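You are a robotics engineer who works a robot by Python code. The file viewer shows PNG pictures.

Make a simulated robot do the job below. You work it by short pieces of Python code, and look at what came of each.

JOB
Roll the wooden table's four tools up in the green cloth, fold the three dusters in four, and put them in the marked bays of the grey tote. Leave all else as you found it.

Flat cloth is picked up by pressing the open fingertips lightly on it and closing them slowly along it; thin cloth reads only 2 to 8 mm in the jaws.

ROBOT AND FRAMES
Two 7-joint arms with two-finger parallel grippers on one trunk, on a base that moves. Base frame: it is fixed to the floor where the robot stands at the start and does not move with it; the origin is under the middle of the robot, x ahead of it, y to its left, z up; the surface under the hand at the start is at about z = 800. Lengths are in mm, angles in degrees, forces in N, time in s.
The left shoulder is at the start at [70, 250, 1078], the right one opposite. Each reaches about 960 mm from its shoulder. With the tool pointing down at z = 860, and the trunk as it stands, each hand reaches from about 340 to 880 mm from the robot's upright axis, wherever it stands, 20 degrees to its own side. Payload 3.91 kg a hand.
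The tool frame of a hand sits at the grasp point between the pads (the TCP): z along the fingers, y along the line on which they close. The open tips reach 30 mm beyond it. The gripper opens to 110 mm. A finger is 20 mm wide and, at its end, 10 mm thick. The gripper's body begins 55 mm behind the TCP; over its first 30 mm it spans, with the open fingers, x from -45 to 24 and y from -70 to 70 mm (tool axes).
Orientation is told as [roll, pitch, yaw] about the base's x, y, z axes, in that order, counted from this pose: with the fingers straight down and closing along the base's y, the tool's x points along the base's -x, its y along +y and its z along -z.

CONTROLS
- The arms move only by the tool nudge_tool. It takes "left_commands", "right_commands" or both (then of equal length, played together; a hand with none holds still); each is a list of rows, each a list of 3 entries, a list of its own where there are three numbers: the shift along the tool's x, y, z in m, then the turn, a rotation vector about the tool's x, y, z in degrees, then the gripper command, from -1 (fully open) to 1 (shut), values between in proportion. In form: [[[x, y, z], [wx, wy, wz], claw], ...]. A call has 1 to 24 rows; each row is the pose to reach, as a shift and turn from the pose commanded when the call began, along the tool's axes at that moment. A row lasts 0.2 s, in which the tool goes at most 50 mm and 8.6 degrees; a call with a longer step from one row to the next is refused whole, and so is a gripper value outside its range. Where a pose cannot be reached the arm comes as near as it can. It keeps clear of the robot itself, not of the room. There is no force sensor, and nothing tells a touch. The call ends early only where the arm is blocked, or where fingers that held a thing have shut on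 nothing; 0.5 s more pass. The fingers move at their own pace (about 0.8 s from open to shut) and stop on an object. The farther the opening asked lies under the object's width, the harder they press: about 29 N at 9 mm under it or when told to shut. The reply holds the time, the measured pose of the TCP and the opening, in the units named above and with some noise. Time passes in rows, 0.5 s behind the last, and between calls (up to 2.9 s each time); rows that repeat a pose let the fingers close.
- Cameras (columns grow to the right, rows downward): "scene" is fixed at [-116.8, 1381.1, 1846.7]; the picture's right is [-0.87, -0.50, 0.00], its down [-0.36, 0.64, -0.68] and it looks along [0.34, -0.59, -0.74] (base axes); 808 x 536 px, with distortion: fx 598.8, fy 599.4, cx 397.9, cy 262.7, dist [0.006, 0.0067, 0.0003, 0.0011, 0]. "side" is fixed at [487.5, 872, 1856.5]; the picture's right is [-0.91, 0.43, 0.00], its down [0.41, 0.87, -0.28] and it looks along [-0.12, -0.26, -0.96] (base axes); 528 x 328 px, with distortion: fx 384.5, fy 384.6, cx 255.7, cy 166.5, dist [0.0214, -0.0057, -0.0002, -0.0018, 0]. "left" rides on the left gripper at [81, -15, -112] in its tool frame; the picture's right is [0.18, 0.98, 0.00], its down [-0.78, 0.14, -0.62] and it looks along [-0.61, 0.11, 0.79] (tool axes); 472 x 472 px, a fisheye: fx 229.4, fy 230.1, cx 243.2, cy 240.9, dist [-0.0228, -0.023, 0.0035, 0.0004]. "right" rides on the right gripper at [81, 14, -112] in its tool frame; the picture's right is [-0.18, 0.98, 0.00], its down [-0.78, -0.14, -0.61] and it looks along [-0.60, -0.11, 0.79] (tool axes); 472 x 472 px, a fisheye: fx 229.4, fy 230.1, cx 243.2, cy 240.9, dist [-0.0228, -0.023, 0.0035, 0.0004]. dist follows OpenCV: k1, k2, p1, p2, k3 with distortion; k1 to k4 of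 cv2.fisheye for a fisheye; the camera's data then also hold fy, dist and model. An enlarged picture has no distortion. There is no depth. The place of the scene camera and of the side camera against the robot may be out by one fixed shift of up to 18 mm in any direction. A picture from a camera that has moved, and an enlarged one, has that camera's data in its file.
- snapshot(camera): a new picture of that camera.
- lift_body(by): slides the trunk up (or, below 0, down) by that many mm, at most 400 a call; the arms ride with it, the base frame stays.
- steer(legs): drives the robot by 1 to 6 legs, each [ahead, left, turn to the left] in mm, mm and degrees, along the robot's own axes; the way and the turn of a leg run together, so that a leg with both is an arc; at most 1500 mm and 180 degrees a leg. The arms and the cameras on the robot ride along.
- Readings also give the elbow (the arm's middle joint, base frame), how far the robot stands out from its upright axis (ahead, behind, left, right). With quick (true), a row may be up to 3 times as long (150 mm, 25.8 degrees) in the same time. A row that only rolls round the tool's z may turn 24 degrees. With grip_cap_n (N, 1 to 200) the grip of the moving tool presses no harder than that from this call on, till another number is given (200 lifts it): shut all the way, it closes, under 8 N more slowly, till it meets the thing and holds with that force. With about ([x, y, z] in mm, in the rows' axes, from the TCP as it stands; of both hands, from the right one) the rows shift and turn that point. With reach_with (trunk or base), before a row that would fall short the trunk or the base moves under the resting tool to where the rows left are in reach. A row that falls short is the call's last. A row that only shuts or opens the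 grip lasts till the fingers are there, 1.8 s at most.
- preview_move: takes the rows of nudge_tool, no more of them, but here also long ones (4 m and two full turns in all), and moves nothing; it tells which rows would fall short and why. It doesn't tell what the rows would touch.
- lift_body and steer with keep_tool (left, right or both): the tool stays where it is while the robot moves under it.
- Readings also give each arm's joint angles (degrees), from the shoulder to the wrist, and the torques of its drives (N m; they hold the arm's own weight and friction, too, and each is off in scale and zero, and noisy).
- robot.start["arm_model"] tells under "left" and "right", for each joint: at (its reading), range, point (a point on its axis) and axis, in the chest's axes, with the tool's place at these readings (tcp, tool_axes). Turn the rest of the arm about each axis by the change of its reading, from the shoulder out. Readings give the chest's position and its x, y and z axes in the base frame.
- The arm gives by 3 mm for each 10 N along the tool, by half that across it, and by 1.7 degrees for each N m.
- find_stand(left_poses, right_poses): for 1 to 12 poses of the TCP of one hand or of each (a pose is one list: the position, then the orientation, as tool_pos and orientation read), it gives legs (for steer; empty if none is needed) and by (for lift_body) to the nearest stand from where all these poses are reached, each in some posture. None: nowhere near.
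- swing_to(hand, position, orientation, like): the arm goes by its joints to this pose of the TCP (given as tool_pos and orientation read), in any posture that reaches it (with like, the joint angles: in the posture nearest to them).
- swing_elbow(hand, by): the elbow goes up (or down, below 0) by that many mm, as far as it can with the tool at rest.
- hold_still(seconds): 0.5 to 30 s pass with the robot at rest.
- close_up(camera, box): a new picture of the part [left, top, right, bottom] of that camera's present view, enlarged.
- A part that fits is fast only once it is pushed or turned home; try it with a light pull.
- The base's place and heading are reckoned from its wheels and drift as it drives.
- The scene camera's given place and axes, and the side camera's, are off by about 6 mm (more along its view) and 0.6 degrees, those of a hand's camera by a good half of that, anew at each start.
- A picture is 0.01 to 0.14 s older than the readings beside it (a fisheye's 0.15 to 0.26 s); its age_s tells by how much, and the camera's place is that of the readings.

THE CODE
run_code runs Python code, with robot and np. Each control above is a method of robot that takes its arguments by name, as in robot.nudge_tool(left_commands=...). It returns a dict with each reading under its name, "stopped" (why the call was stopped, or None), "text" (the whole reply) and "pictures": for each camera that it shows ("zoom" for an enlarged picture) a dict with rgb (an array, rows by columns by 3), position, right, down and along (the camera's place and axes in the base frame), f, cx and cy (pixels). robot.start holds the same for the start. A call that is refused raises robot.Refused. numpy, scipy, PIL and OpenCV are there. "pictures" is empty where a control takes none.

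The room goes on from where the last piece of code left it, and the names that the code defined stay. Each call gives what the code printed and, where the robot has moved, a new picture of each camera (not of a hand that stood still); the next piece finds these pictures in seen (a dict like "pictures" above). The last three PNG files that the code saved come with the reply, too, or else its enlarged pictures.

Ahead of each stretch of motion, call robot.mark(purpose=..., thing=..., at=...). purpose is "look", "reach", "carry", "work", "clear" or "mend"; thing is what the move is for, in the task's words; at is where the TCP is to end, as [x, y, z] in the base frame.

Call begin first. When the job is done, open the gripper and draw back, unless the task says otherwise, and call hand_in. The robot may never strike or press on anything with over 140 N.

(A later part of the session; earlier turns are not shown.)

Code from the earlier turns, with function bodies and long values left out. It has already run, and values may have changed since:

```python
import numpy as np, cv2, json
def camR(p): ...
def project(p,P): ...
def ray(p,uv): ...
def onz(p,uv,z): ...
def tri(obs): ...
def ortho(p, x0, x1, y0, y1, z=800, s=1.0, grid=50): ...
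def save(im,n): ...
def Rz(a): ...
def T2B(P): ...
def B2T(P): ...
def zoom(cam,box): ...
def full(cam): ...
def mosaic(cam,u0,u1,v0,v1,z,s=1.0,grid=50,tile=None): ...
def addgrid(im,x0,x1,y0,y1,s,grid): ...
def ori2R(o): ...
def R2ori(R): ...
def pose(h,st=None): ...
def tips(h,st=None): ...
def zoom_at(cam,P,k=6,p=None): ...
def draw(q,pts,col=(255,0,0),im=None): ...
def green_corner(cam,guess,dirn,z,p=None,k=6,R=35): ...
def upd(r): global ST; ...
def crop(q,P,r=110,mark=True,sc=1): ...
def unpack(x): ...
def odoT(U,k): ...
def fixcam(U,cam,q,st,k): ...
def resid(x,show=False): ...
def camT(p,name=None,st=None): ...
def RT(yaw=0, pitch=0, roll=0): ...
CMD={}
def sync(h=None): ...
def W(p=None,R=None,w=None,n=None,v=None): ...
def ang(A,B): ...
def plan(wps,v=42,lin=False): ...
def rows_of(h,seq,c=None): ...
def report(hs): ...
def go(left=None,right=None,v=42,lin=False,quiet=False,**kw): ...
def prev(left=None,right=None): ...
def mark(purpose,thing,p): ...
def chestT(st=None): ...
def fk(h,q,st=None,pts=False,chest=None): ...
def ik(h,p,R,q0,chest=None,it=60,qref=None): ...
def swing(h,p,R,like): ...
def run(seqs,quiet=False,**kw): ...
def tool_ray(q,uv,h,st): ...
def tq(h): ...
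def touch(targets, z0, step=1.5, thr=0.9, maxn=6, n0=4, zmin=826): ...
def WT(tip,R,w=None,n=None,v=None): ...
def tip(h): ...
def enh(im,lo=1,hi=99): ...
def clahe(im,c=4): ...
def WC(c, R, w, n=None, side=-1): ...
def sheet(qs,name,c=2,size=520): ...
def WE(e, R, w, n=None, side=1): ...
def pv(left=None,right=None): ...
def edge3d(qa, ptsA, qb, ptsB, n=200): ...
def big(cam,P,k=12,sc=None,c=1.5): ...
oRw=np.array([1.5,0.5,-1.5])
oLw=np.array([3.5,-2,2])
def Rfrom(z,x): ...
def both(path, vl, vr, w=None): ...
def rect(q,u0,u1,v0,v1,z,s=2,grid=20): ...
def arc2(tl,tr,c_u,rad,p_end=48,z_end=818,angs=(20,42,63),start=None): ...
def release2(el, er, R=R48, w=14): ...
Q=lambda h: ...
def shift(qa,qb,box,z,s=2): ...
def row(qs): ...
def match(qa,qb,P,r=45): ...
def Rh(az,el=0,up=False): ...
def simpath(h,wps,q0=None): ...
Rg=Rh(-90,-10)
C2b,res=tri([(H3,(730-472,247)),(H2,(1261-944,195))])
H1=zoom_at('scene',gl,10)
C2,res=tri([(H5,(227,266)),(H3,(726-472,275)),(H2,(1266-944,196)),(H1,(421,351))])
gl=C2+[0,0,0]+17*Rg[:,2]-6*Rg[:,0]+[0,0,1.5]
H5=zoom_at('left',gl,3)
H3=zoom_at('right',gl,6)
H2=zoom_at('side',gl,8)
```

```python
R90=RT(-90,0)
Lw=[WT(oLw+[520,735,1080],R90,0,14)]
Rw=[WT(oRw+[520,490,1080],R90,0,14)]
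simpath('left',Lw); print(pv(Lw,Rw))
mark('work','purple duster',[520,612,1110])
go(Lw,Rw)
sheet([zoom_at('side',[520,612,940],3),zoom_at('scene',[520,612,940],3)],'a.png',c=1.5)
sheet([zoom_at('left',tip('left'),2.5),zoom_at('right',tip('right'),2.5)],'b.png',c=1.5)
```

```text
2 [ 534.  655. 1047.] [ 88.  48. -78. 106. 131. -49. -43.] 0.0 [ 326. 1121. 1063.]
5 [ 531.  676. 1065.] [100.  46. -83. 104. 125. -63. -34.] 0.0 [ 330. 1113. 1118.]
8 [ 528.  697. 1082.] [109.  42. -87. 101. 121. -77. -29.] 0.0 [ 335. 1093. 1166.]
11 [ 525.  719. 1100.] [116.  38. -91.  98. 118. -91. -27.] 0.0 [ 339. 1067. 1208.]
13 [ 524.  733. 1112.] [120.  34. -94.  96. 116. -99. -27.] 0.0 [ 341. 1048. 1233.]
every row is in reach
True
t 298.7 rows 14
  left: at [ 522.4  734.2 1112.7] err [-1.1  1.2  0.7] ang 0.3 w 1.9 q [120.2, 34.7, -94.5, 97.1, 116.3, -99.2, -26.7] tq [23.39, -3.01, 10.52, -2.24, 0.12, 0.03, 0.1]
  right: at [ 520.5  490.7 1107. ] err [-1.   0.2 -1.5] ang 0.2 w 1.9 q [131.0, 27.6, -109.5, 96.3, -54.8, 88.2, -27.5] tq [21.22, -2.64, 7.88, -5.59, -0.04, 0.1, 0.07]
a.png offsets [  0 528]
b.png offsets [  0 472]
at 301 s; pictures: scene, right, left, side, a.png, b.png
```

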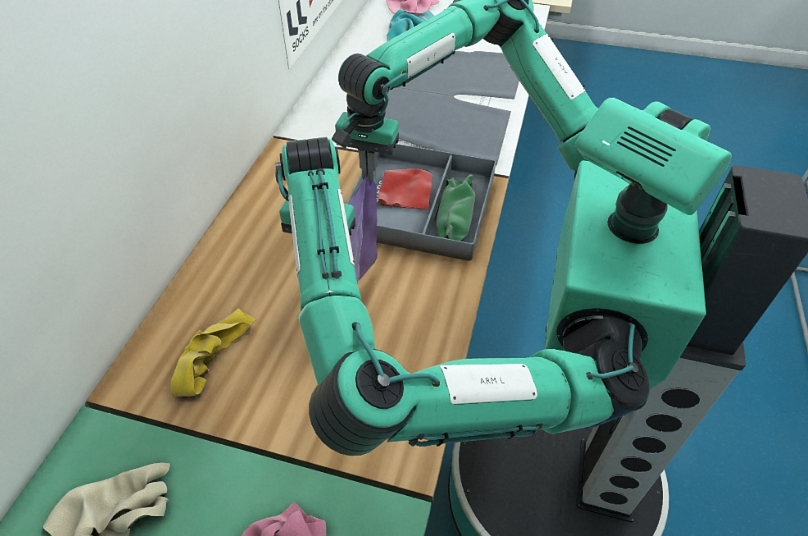

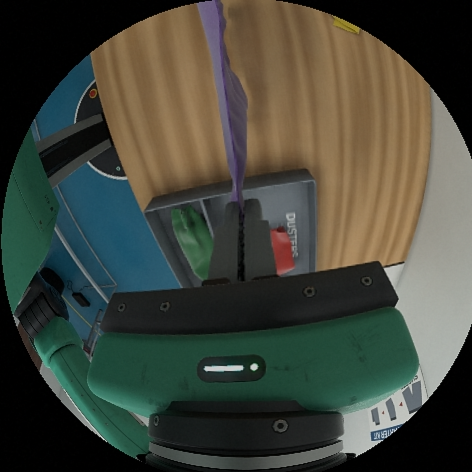

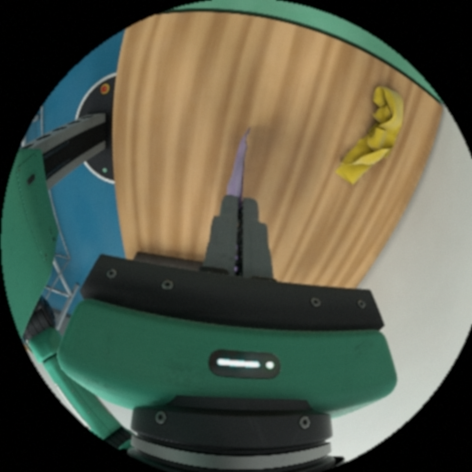

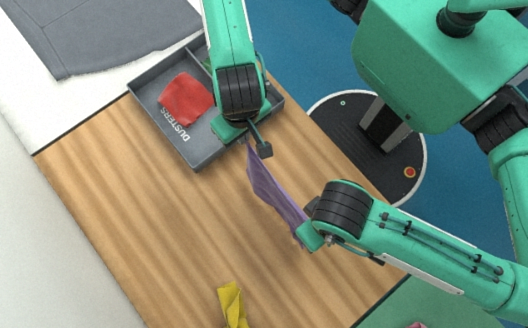

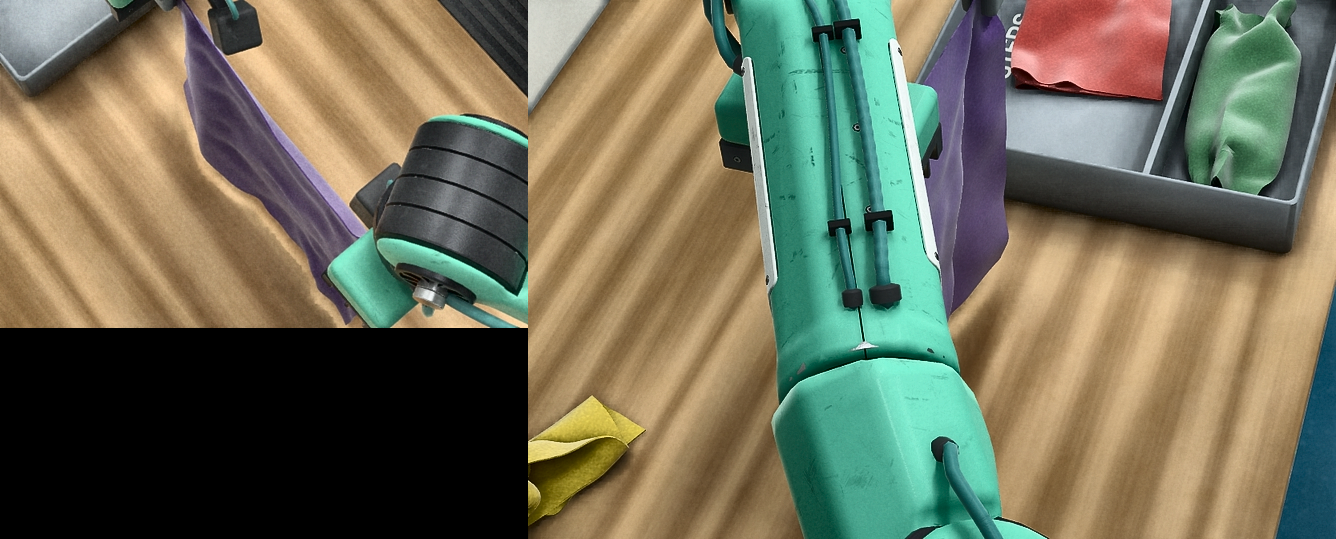

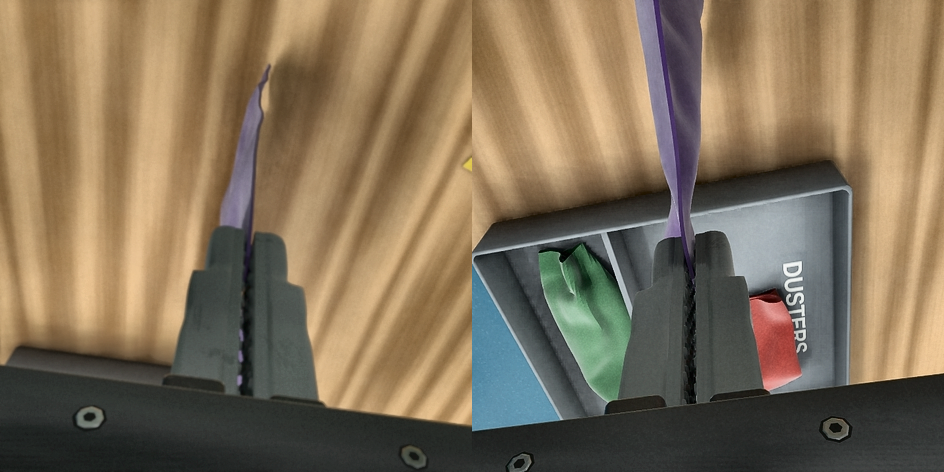

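```python
L,Rr=both([(553,1046,0,2),(608,992,0,2),(668,934,4,3)],[736,736,736],[489,489,489])
print(pv(L,Rr))
mark('work','purple duster',[666,612,964])
go(L,Rr)
ql=full('left'); qr=full('right')
bx=(490,710,450,790)
m1=mosaic('side',*bx,804,2,20); m2=rect(ql,*bx,804); m3=rect(qr,*bx,804); m4=mosaic('scene',*bx,804,2,20)
save(np.vstack([np.hstack([m1,m4]),np.hstack([m2,m3])]),'a.png')
```

```text
every row is in reach
True
t 303.2 rows 7
  left: at [668.6 735.  966.4] err [-0.8  1.   0.5] ang 0.2 w 1.9 q [106.1, 27.0, -101.9, 78.8, 101.6, -85.7, -40.1] tq [27.46, -2.2, 10.51, -1.31, -0.15, -0.02, 0.05]
  right: at [667.9 490.2 960.9] err [ 0.5  0.7 -1.5] ang 0.1 w 1.9 q [114.0, 20.0, -115.9, 77.5, -67.3, 76.6, -39.0] tq [26.96, -0.31, 7.89, -4.07, -0.14, 0.03, 0.12]
at 303 s; pictures: scene, right, left, side, a.png
```

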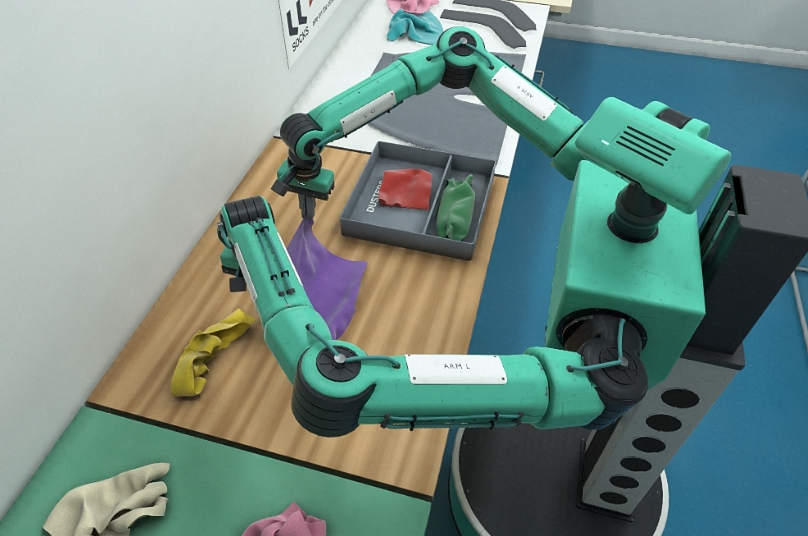

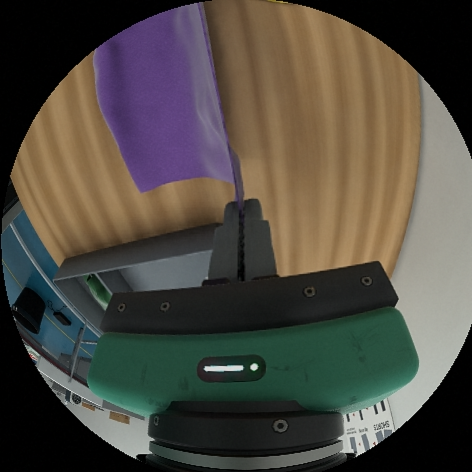

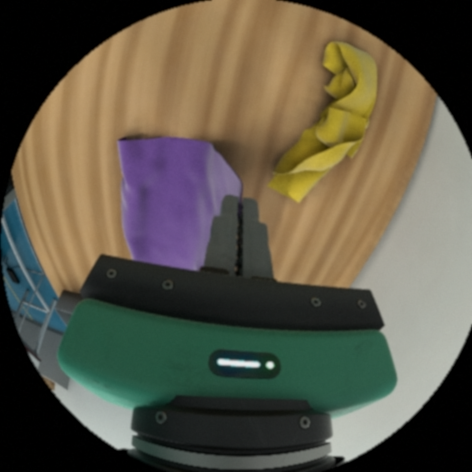

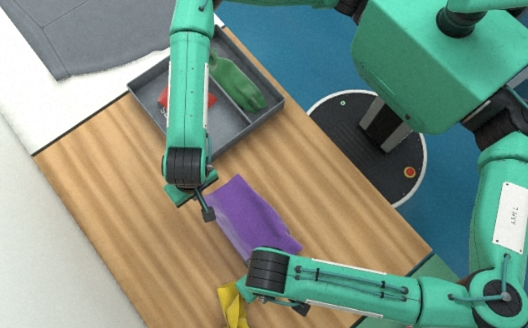

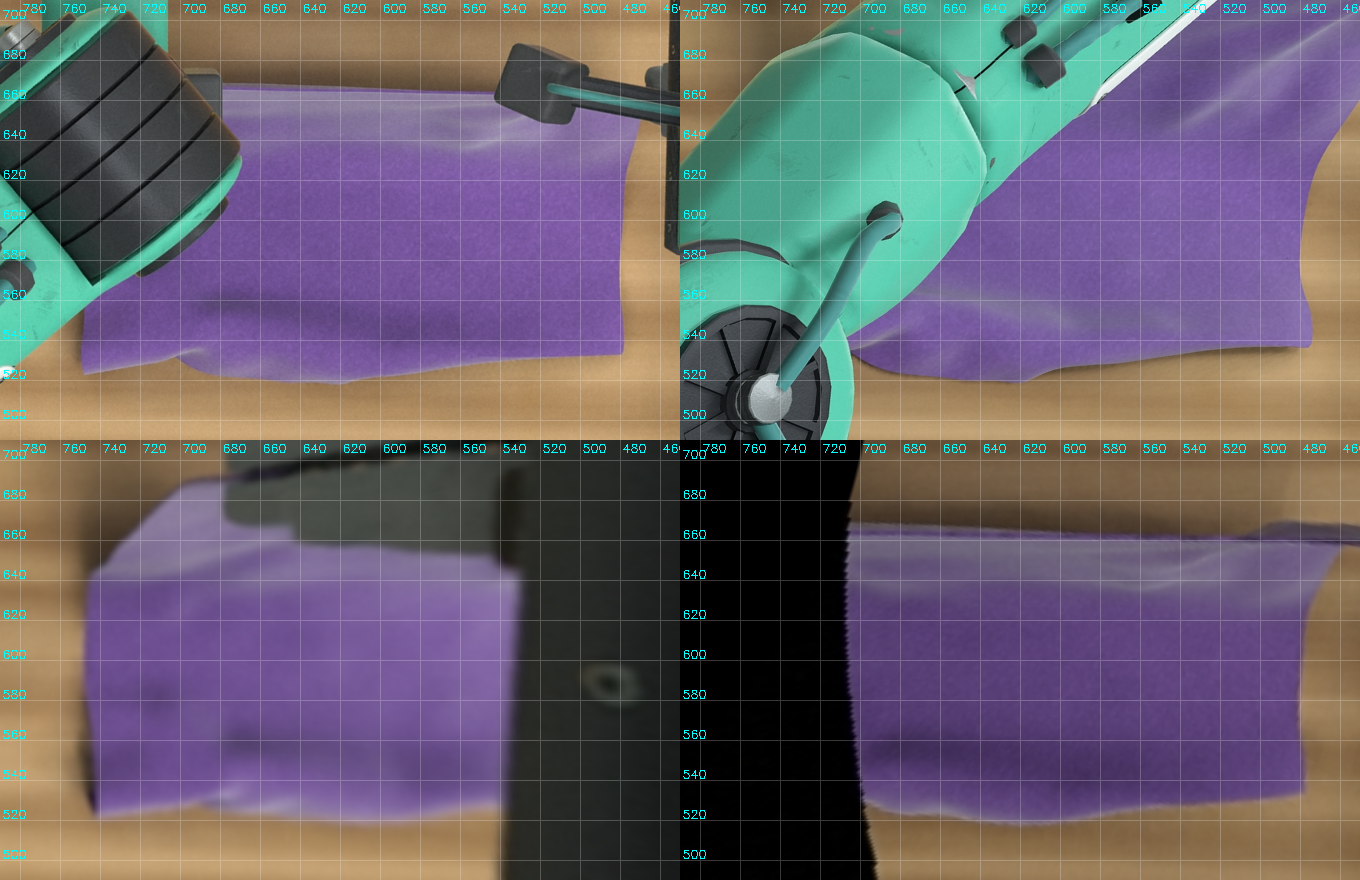

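```python
Z1=zoom_at('left',[540,700,806],3); Z2=zoom_at('side',[540,680,806],7); Z3=zoom_at('scene',[540,620,806],7); Z4=zoom_at('right',[540,560,806],2.5)
sheet([Z1,Z2,Z4],'a.png',c=2); sheet([Z3],'b.png',c=2)
```

```text
a.png offsets [   0  472 1000]
b.png offsets [0]
at 303 s; pictures: a.png, b.png
```

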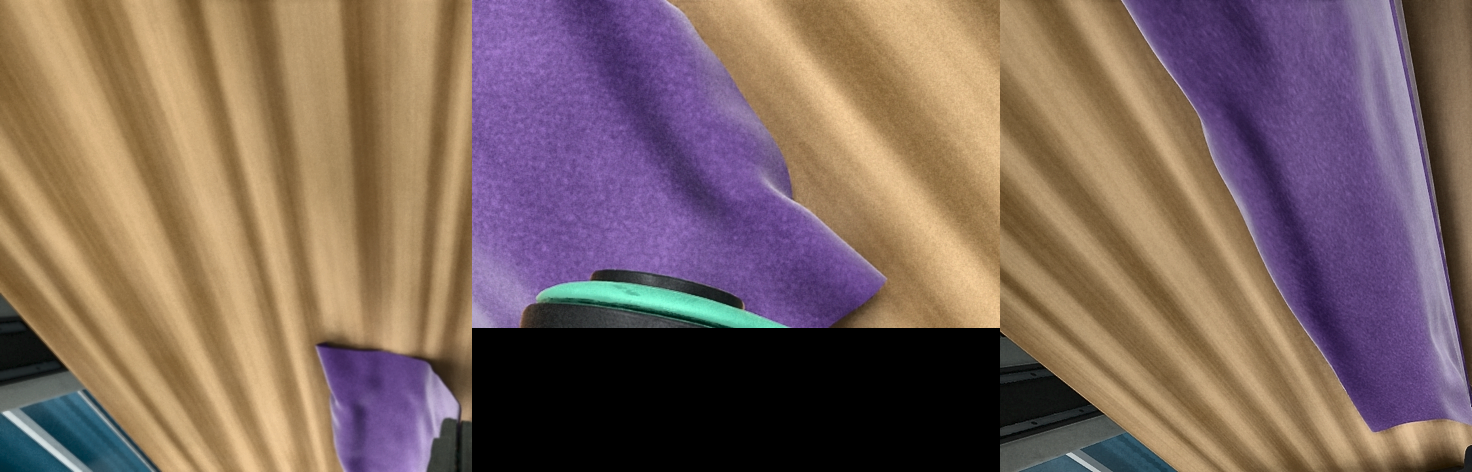

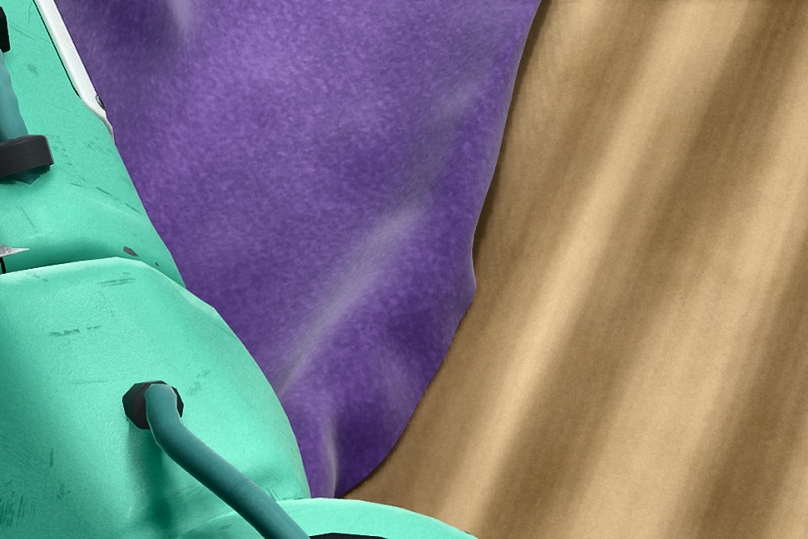

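```python
L,Rr=arc2((543,740),(551,493),660,120)
for lst in (L,Rr):
    for w_ in lst[:3]: w_['p']=w_['p']+[2,0,-4]
for a,b in zip(L,Rr): print((a['p']+30*a['R'][:,2]-oLw).round(0),(b['p']+30*b['R'][:,2]-oRw).round(0))
ok=pv(L,Rr); assert ok
mark('work','purple duster',[525,616,838])
go(L,Rr)
m1=mosaic('side',*bx,804,2,20); m4=mosaic('scene',*bx,804,2,20)
save(np.hstack([m1,m4]),'a.png')
ql=zoom_at('left',tip('left'),2.5); qr=zoom_at('right',tip('right'),2.5)
sheet([ql,qr],'b.png',c=1.5)
```

```text
[627. 737. 912.] [630. 490. 912.]
[586. 738. 886.] [592. 491. 886.]
[559. 739. 860.] [566. 492. 860.]
[543. 740. 818.] [551. 493. 818.]
every row is in reach
t 305.3 rows 8
  left: at [522.6 738.2 840.5] err [-1.6  0.2  0.4] ang 0.2 w 1.9 q [98.0, 40.2, -116.7, 130.4, 30.2, -76.5, 15.3] tq [21.33, -1.66, 9.79, 2.29, -0.6, -0.19, -0.02]
  right: at [530.7 494.9 835.1] err [ 0.5  1.4 -1.5] ang 0.2 w 1.9 q [110.6, 22.8, -130.5, 126.1, -143.8, 71.6, 33.2] tq [20.53, -0.15, 6.99, -0.32, -0.63, 0.52, 0.06]
b.png offsets [  0 472]
at 305 s; pictures: scene, right, left, side, a.png, b.png
```

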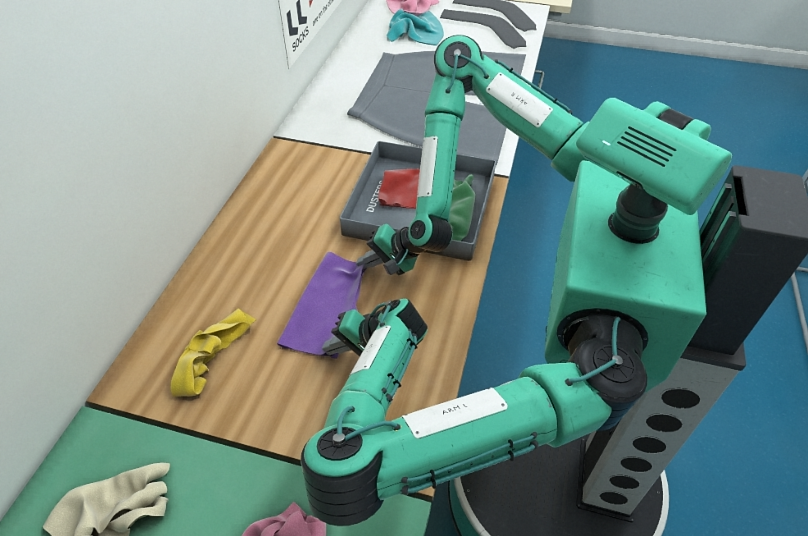

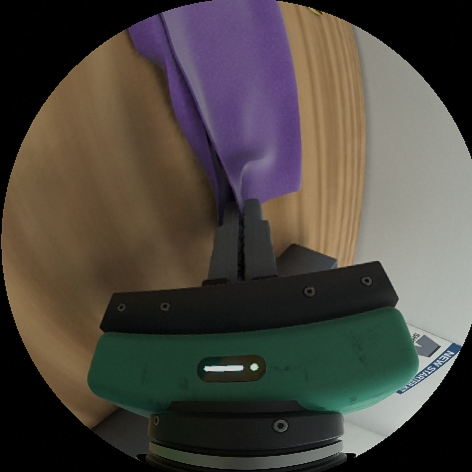

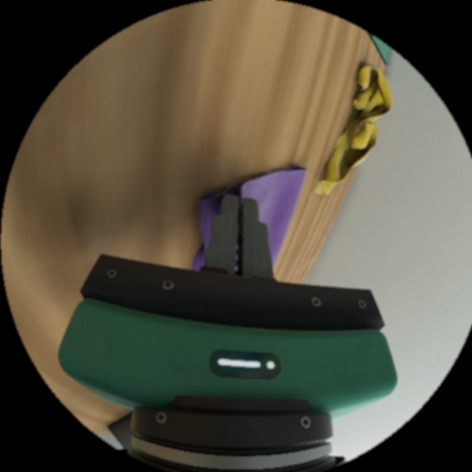

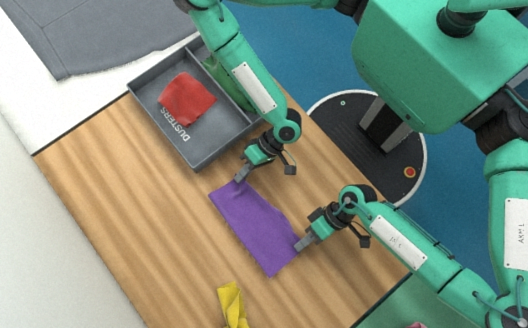

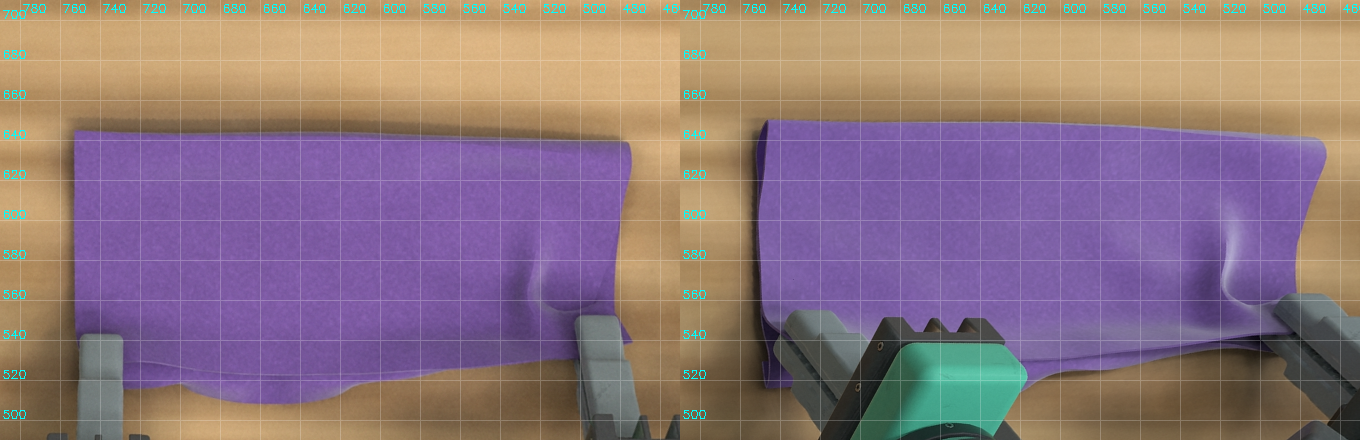

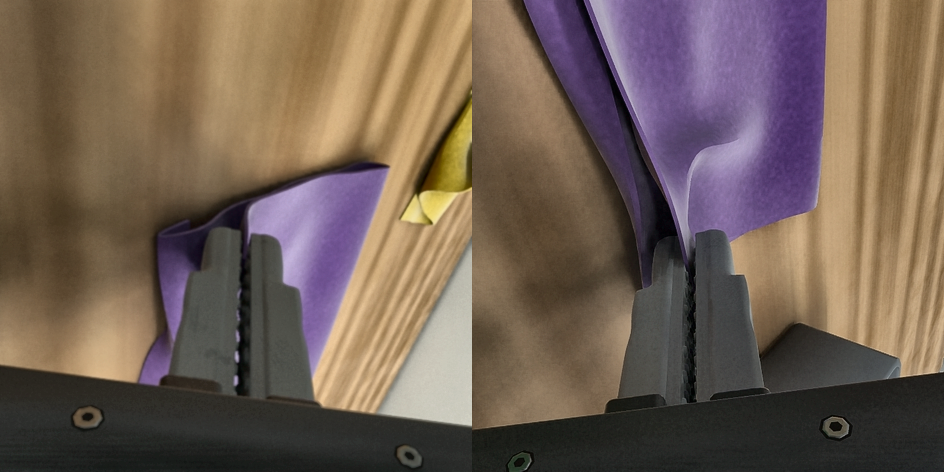

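```python
Z1=zoom_at('left',[530,745,806],6); Z3=zoom_at('scene',[560,745,806],14); Z4=zoom_at('right',[530,540,808],3)
sheet([Z1,Z4],'a.png',c=2.5); sheet([Z3],'b.png',c=2.5)
```

```text
a.png offsets [  0 472]
b.png offsets [0]
at 305 s; pictures: a.png, b.png
```

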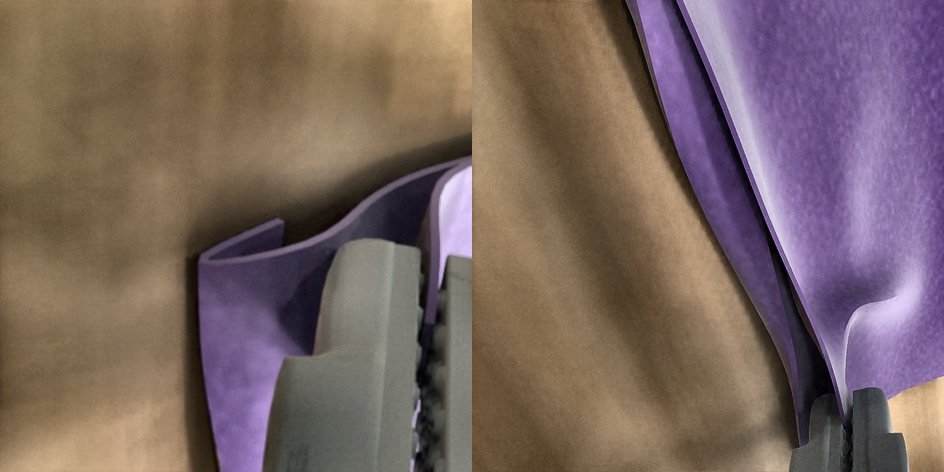

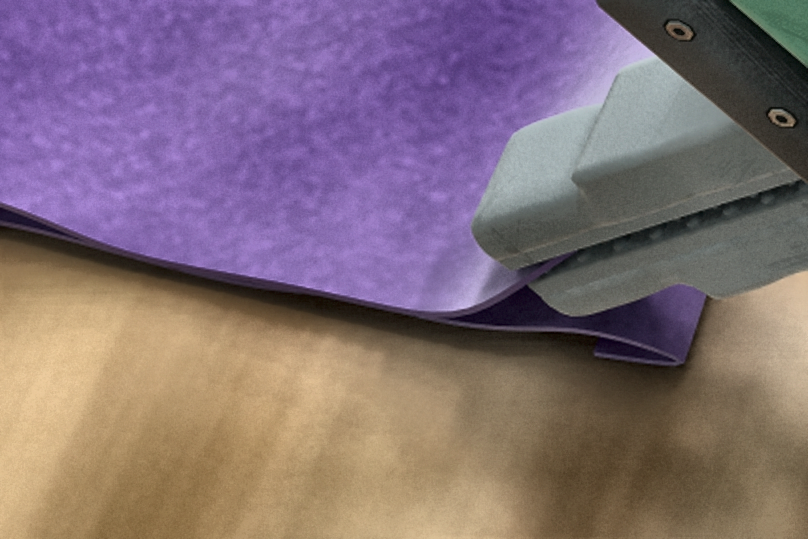

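```python
L,Rr=both([(545,880,40,2),(535,980,20,3),(510,1082,0,4)],[739,737,736],[492,490,489])
ok=pv(L,Rr); assert ok
mark('mend','purple duster',[510,612,1112])
go(L,Rr)
```

```text
every row is in reach
t 308.3 rows 9
  left: at [ 512.6  735.6 1113.7] err [-0.9  1.6 -0.3] ang 0.2 w 1.9 q [121.6, 35.4, -95.5, 99.0, 117.2, -98.5, -26.2] tq [21.27, -2.73, 10.13, -2.44, 0.03, 0.04, 0.03]
  right: at [ 511.2  490.4 1109. ] err [-0.3  0.9 -1.5] ang 0.3 w 1.9 q [131.3, 28.4, -108.7, 97.9, -54.8, 88.3, -26.4] tq [19.95, -2.31, 8.01, -5.16, -0.04, 0.01, 0.11]
at 308 s; pictures: scene, right, left, side
```

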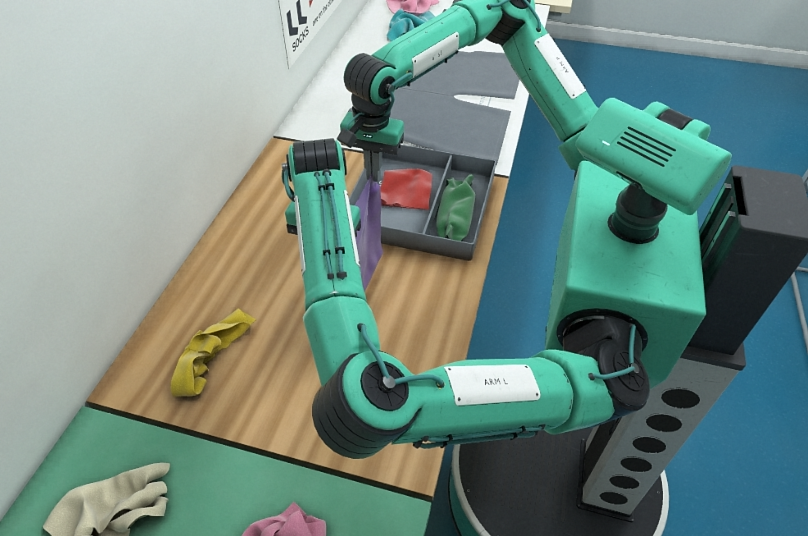

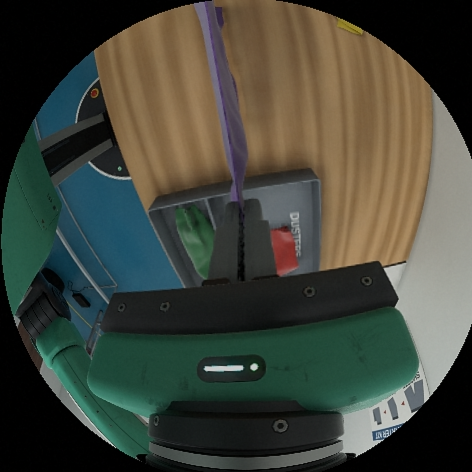

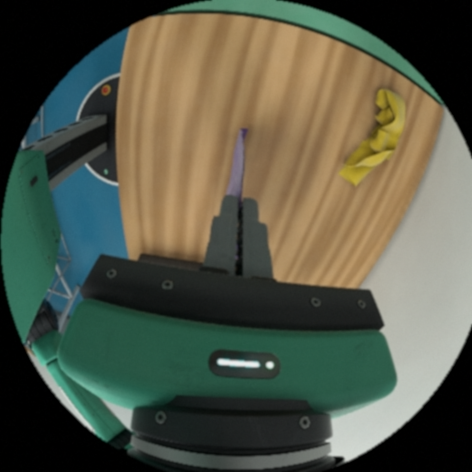

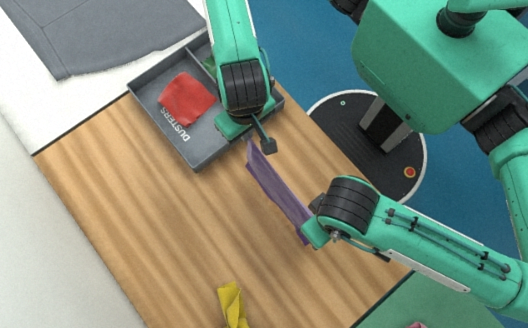

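```python
Z1=zoom_at('left',[510,745,830],6); Z2=zoom_at('side',[510,600,830],4); Z3=zoom_at('scene',[510,520,840],7); Z4=zoom_at('right',[510,540,830],3)
sheet([Z1,Z2,Z4],'a.png',c=2); sheet([Z3],'b.png',c=2)
```

```text
a.png offsets [   0  472 1000]
b.png offsets [0]
at 311 s; pictures: a.png, b.png
```

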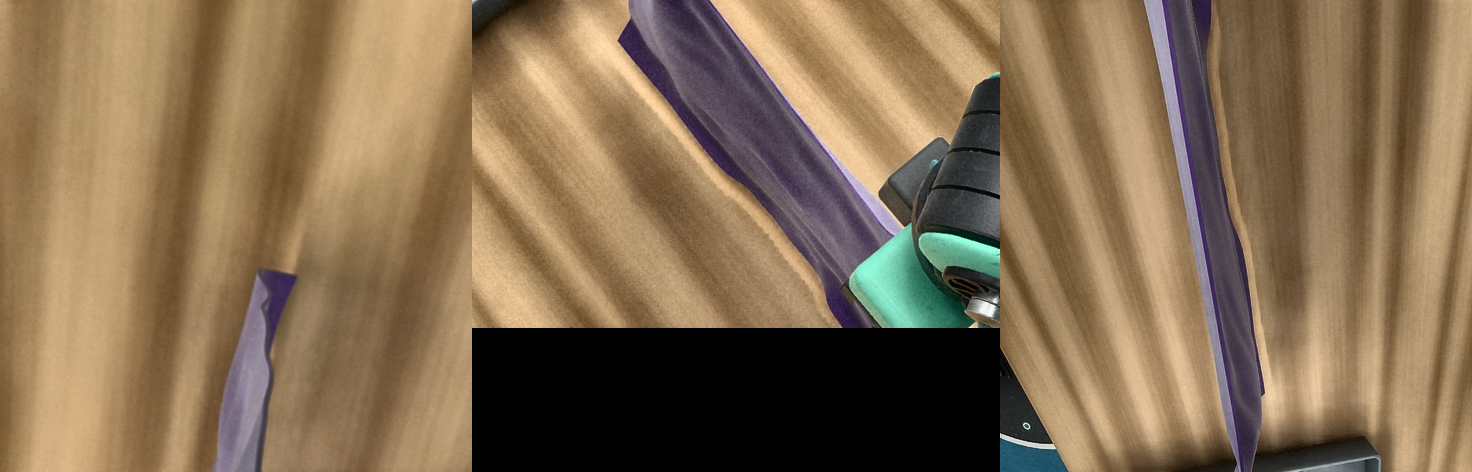

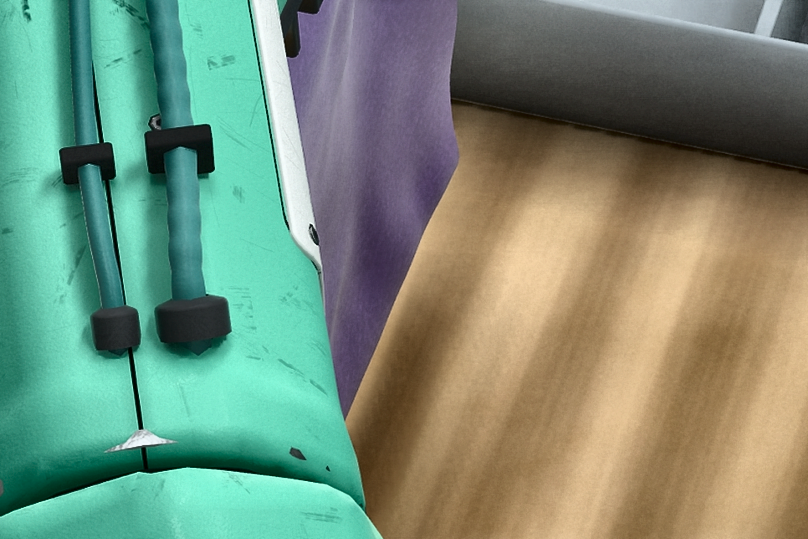

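```python
L,Rr=both([(503,1056,0,2),(475,1030,0,2),(430,986,0,2),(380,934,-2,3)],[736]*4,[489]*4)
for pe in (-35,-40,-45):
    L2,R2=both([(415,912,-12,2),(455,886,-24,2),(485,860,pe+3,2),(498,818,pe,2)],[736]*4,[489]*4)
    print(pe); r=prev(L+L2,Rr+R2)
simpath('left',L+L2); simpath('right',Rr+R2)
```

```text
-35
every row is in reach
-40
every row is in reach
-45
every row is in reach
2 [ 495.  734. 1076.] [119.  37. -97. 105. 115. -95. -24.] 0.0 [ 332. 1064. 1226.]
5 [ 434.  734. 1018.] [117.  41. -98. 119. 113. -89. -15.] 0.0 [ 322. 1087. 1208.]
8 [385. 734. 966.] [ 114.   43. -101.  128.  110.  -84.   -8.] 0.0 [ 322. 1097. 1189.]
11 [449. 734. 929.] [ 106.   38. -103.  110.  118.  -90.  -22.] 0.0 [ 358. 1070. 1152.]
14 [498. 734. 896.] [  98.   31. -104.   90.  127. -100.  -33.] 0.0 [ 393. 1028. 1112.]
17 [523. 734. 841.] [  92.   26. -106.   77.  129. -105.  -40.] 0.0 [ 412.  995. 1070.]
2 [ 493.  490. 1072.] [ 130.   29. -110.  103.  -57.   84.  -23.] 0.0 [ 331.  157. 1288.]
5 [ 432.  490. 1014.] [ 129.   32. -112.  117.  -60.   77.  -14.] 0.0 [ 327.  142. 1279.]
8 [383. 490. 962.] [ 127.   32. -114.  127.  -64.   71.   -6.] 0.0 [ 336.  141. 1268.]
11 [447. 490. 926.] [ 116.   29. -115.  108.  -54.   79.  -22.] 0.0 [ 377.  158. 1212.]
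14 [496. 490. 893.] [ 105.   24. -115.   89.  -44.   92.  -35.] 0.0 [ 413.  194. 1156.]
17 [521. 490. 838.] [  97.   19. -117.   76.  -42.   98.  -41.] 0.0 [ 433.  224. 1104.]
at 311 s; pictures: scene, side
```

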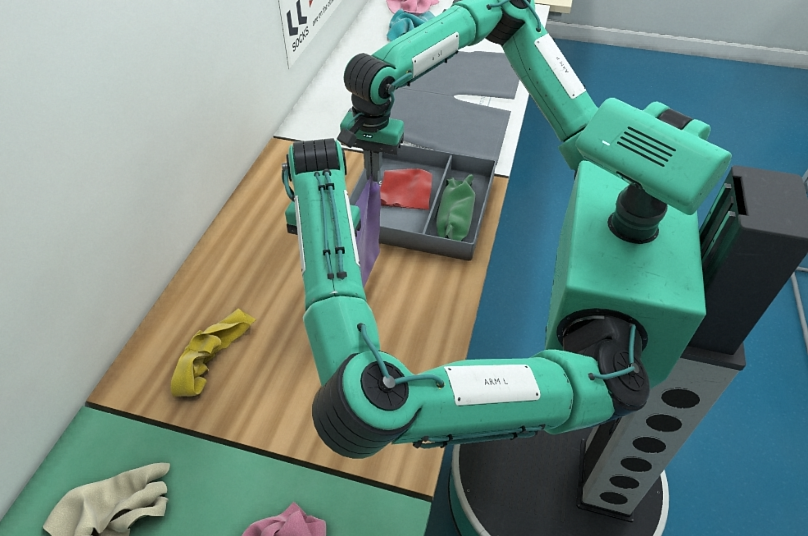

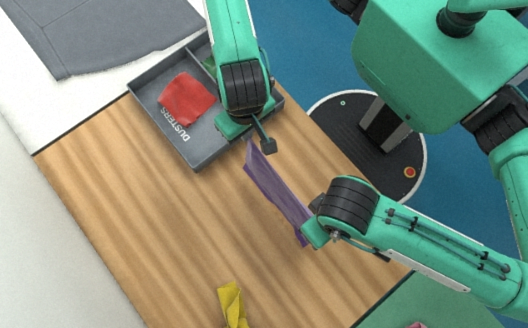

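```python
L,Rr=both([(498,1056,0,2),(465,1036,0,2),(420,992,0,2),(372,936,-2,3)],[736]*4,[489]*4)
assert pv(L,Rr)
mark('work','purple duster',[373,612,966])
go(L,Rr)
ql=full('left'); qr=full('right')
bx=(340,560,450,790)
m1=mosaic('side',*bx,804,2,20); m2=rect(ql,*bx,804); m3=rect(qr,*bx,804); m4=mosaic('scene',*bx,804,2,20)
save(np.vstack([np.hstack([clahe(m1,1.5),clahe(m4,1.5)]),np.hstack([m2,m3])]),'a.png')
Z1=zoom_at('left',[500,745,806],6); Z4=zoom_at('right',[500,490,808],4);  Z3=zoom_at('side',[500,620,806],4)
sheet([Z1,Z3,Z4],'b.png',c=2)
```

```text
every row is in reach
t 313.1 rows 9
  left: at [375.2 735.4 968.2] err [-1.3  1.4  0.2] ang 0.2 w 1.9 q [115.6, 43.4, -100.8, 130.4, 110.3, -83.8, -6.5] tq [18.85, -3.68, 9.45, -2.09, 0.19, -0.21, 0.04]
  right: at [374.6 490.2 962.1] err [ 0.1  0.7 -2.4] ang 0.1 w 1.9 q [127.9, 32.1, -114.4, 128.3, -63.5, 69.8, -5.2] tq [16.89, -3.04, 6.23, -3.54, -0.06, -0.04, 0.07]
b.png offsets [   0  472 1000]
at 313 s; pictures: scene, right, left, side, a.png, b.png
```

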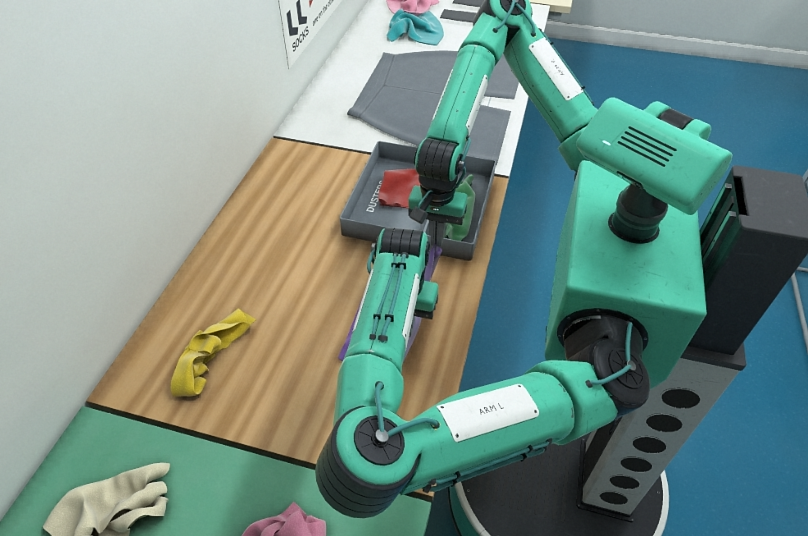

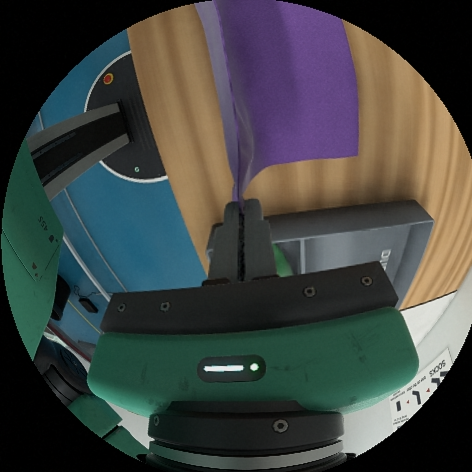

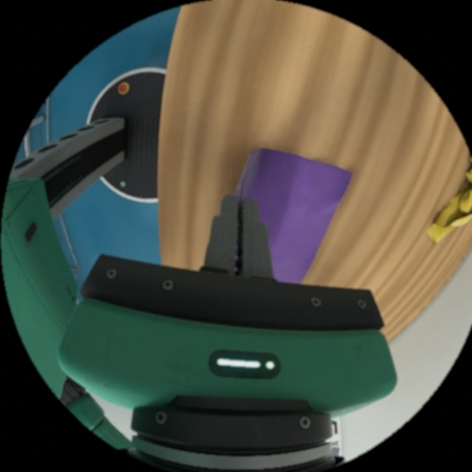

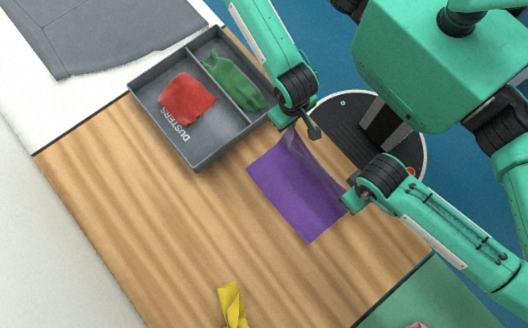

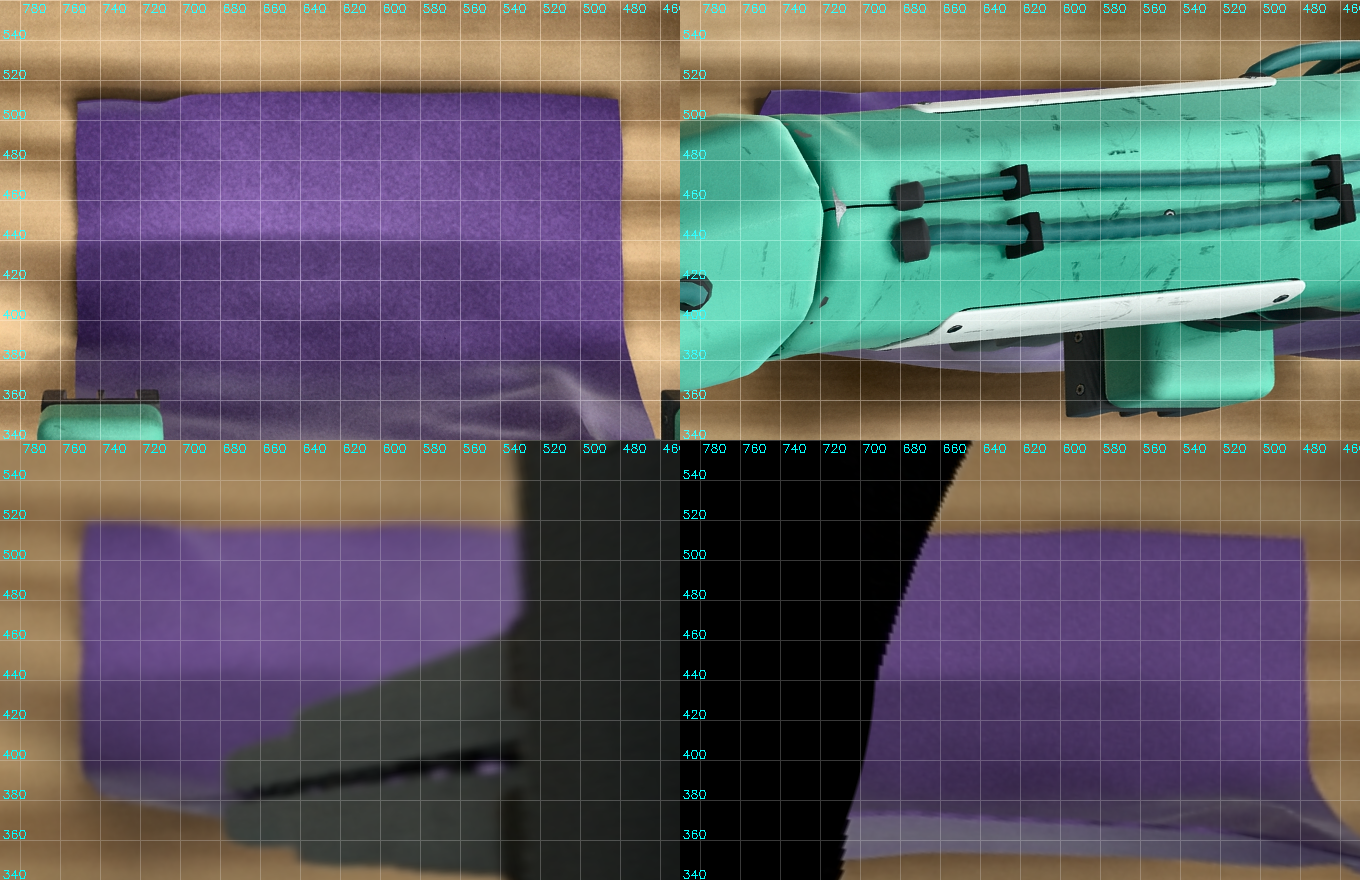

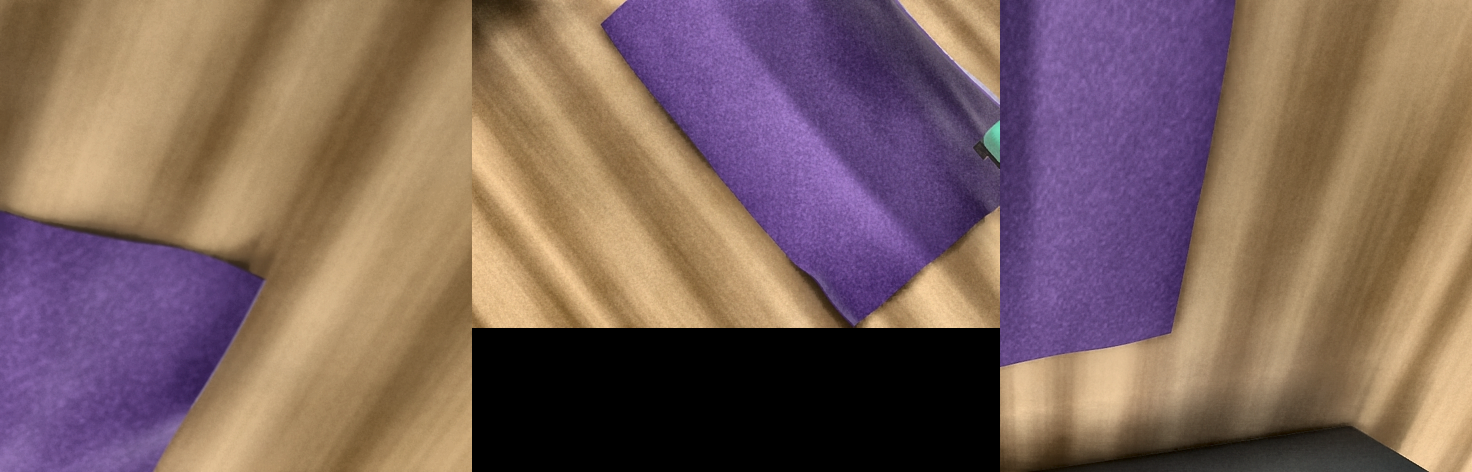

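```python
CMD['right']=(CMD['right'][0]+[0,0.8,-1.5],CMD['right'][1]); CMD['left']=(CMD['left'][0]+[-1.1,1.2,0.2],CMD['left'][1])
def arc3(tl,tr,p_end,p0,z_end=818,angs=(20,42,63)):
    L=[];Rr=[]; t0l=tip('left')-oLw; t0r=tip('right')-oRw; sg=np.sign(tl[0]-t0l[0])
    for a in list(angs)+[90]:
        f=a/90; R=RT(-90,p0+(p_end-p0)*min(1,a/80))
        for lst,t0,t1,o in((L,t0l,tl,oLw),(Rr,t0r,tr,oRw)):
            u=t0[0]+(t1[0]-t0[0])*np.sin(np.radians(a)); v=t0[1]+(t1[1]-t0[1])*f
            z=z_end+(t0[2]-z_end)*np.cos(np.radians(a))*(1-0.16*np.sin(np.radians(2*min(a,67))))
            if a<90: u-=2*sg; z-=5
            lst.append(WT(o+[u,v,z],R,None,2))
    return L,Rr
L,Rr=arc3((493,743),(490,496),-45,-2)
for a,b in zip(L,Rr): print((a['p']+30*a['R'][:,2]-oLw).round(0),(b['p']+30*b['R'][:,2]-oRw).round(0))
assert pv(L,Rr)
mark('work','purple duster',[513,620,839])
go(L,Rr)
m1=mosaic('side',*bx,804,2,20); m4=mosaic('scene',*bx,804,2,20)
save(np.hstack([m1,m4]),'a.png')
ql=zoom_at('left',tip('left'),2.5); qr=zoom_at('right',tip('right'),2.5)
sheet([ql,qr],'b.png',c=1.5)
```

```text
[411. 738. 913.] [410. 491. 911.]
[451. 740. 887.] [449. 493. 886.]
[478. 741. 860.] [475. 494. 859.]
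[493. 743. 818.] [490. 496. 818.]
every row is in reach
t 316.0 rows 8
  left: at [519.  741.3 841.8] err [1.3 0.3 0.6] ang 0.1 w 1.9 q [92.5, 27.1, -107.2, 79.4, 129.5, -103.9, -39.7] tq [28.03, -1.2, 10.65, -0.2, 0.62, -0.61, 0.14]
  right: at [513.  496.4 837.2] err [ 0.3 -0.1 -0.5] ang 0.4 w 1.9 q [98.5, 19.1, -117.9, 78.6, -40.9, 95.6, -40.1] tq [26.23, -0.6, 8.16, -2.36, 0.42, 0.56, 0.04]
b.png offsets [  0 472]
at 316 s; pictures: scene, right, left, side, a.png, b.png
```

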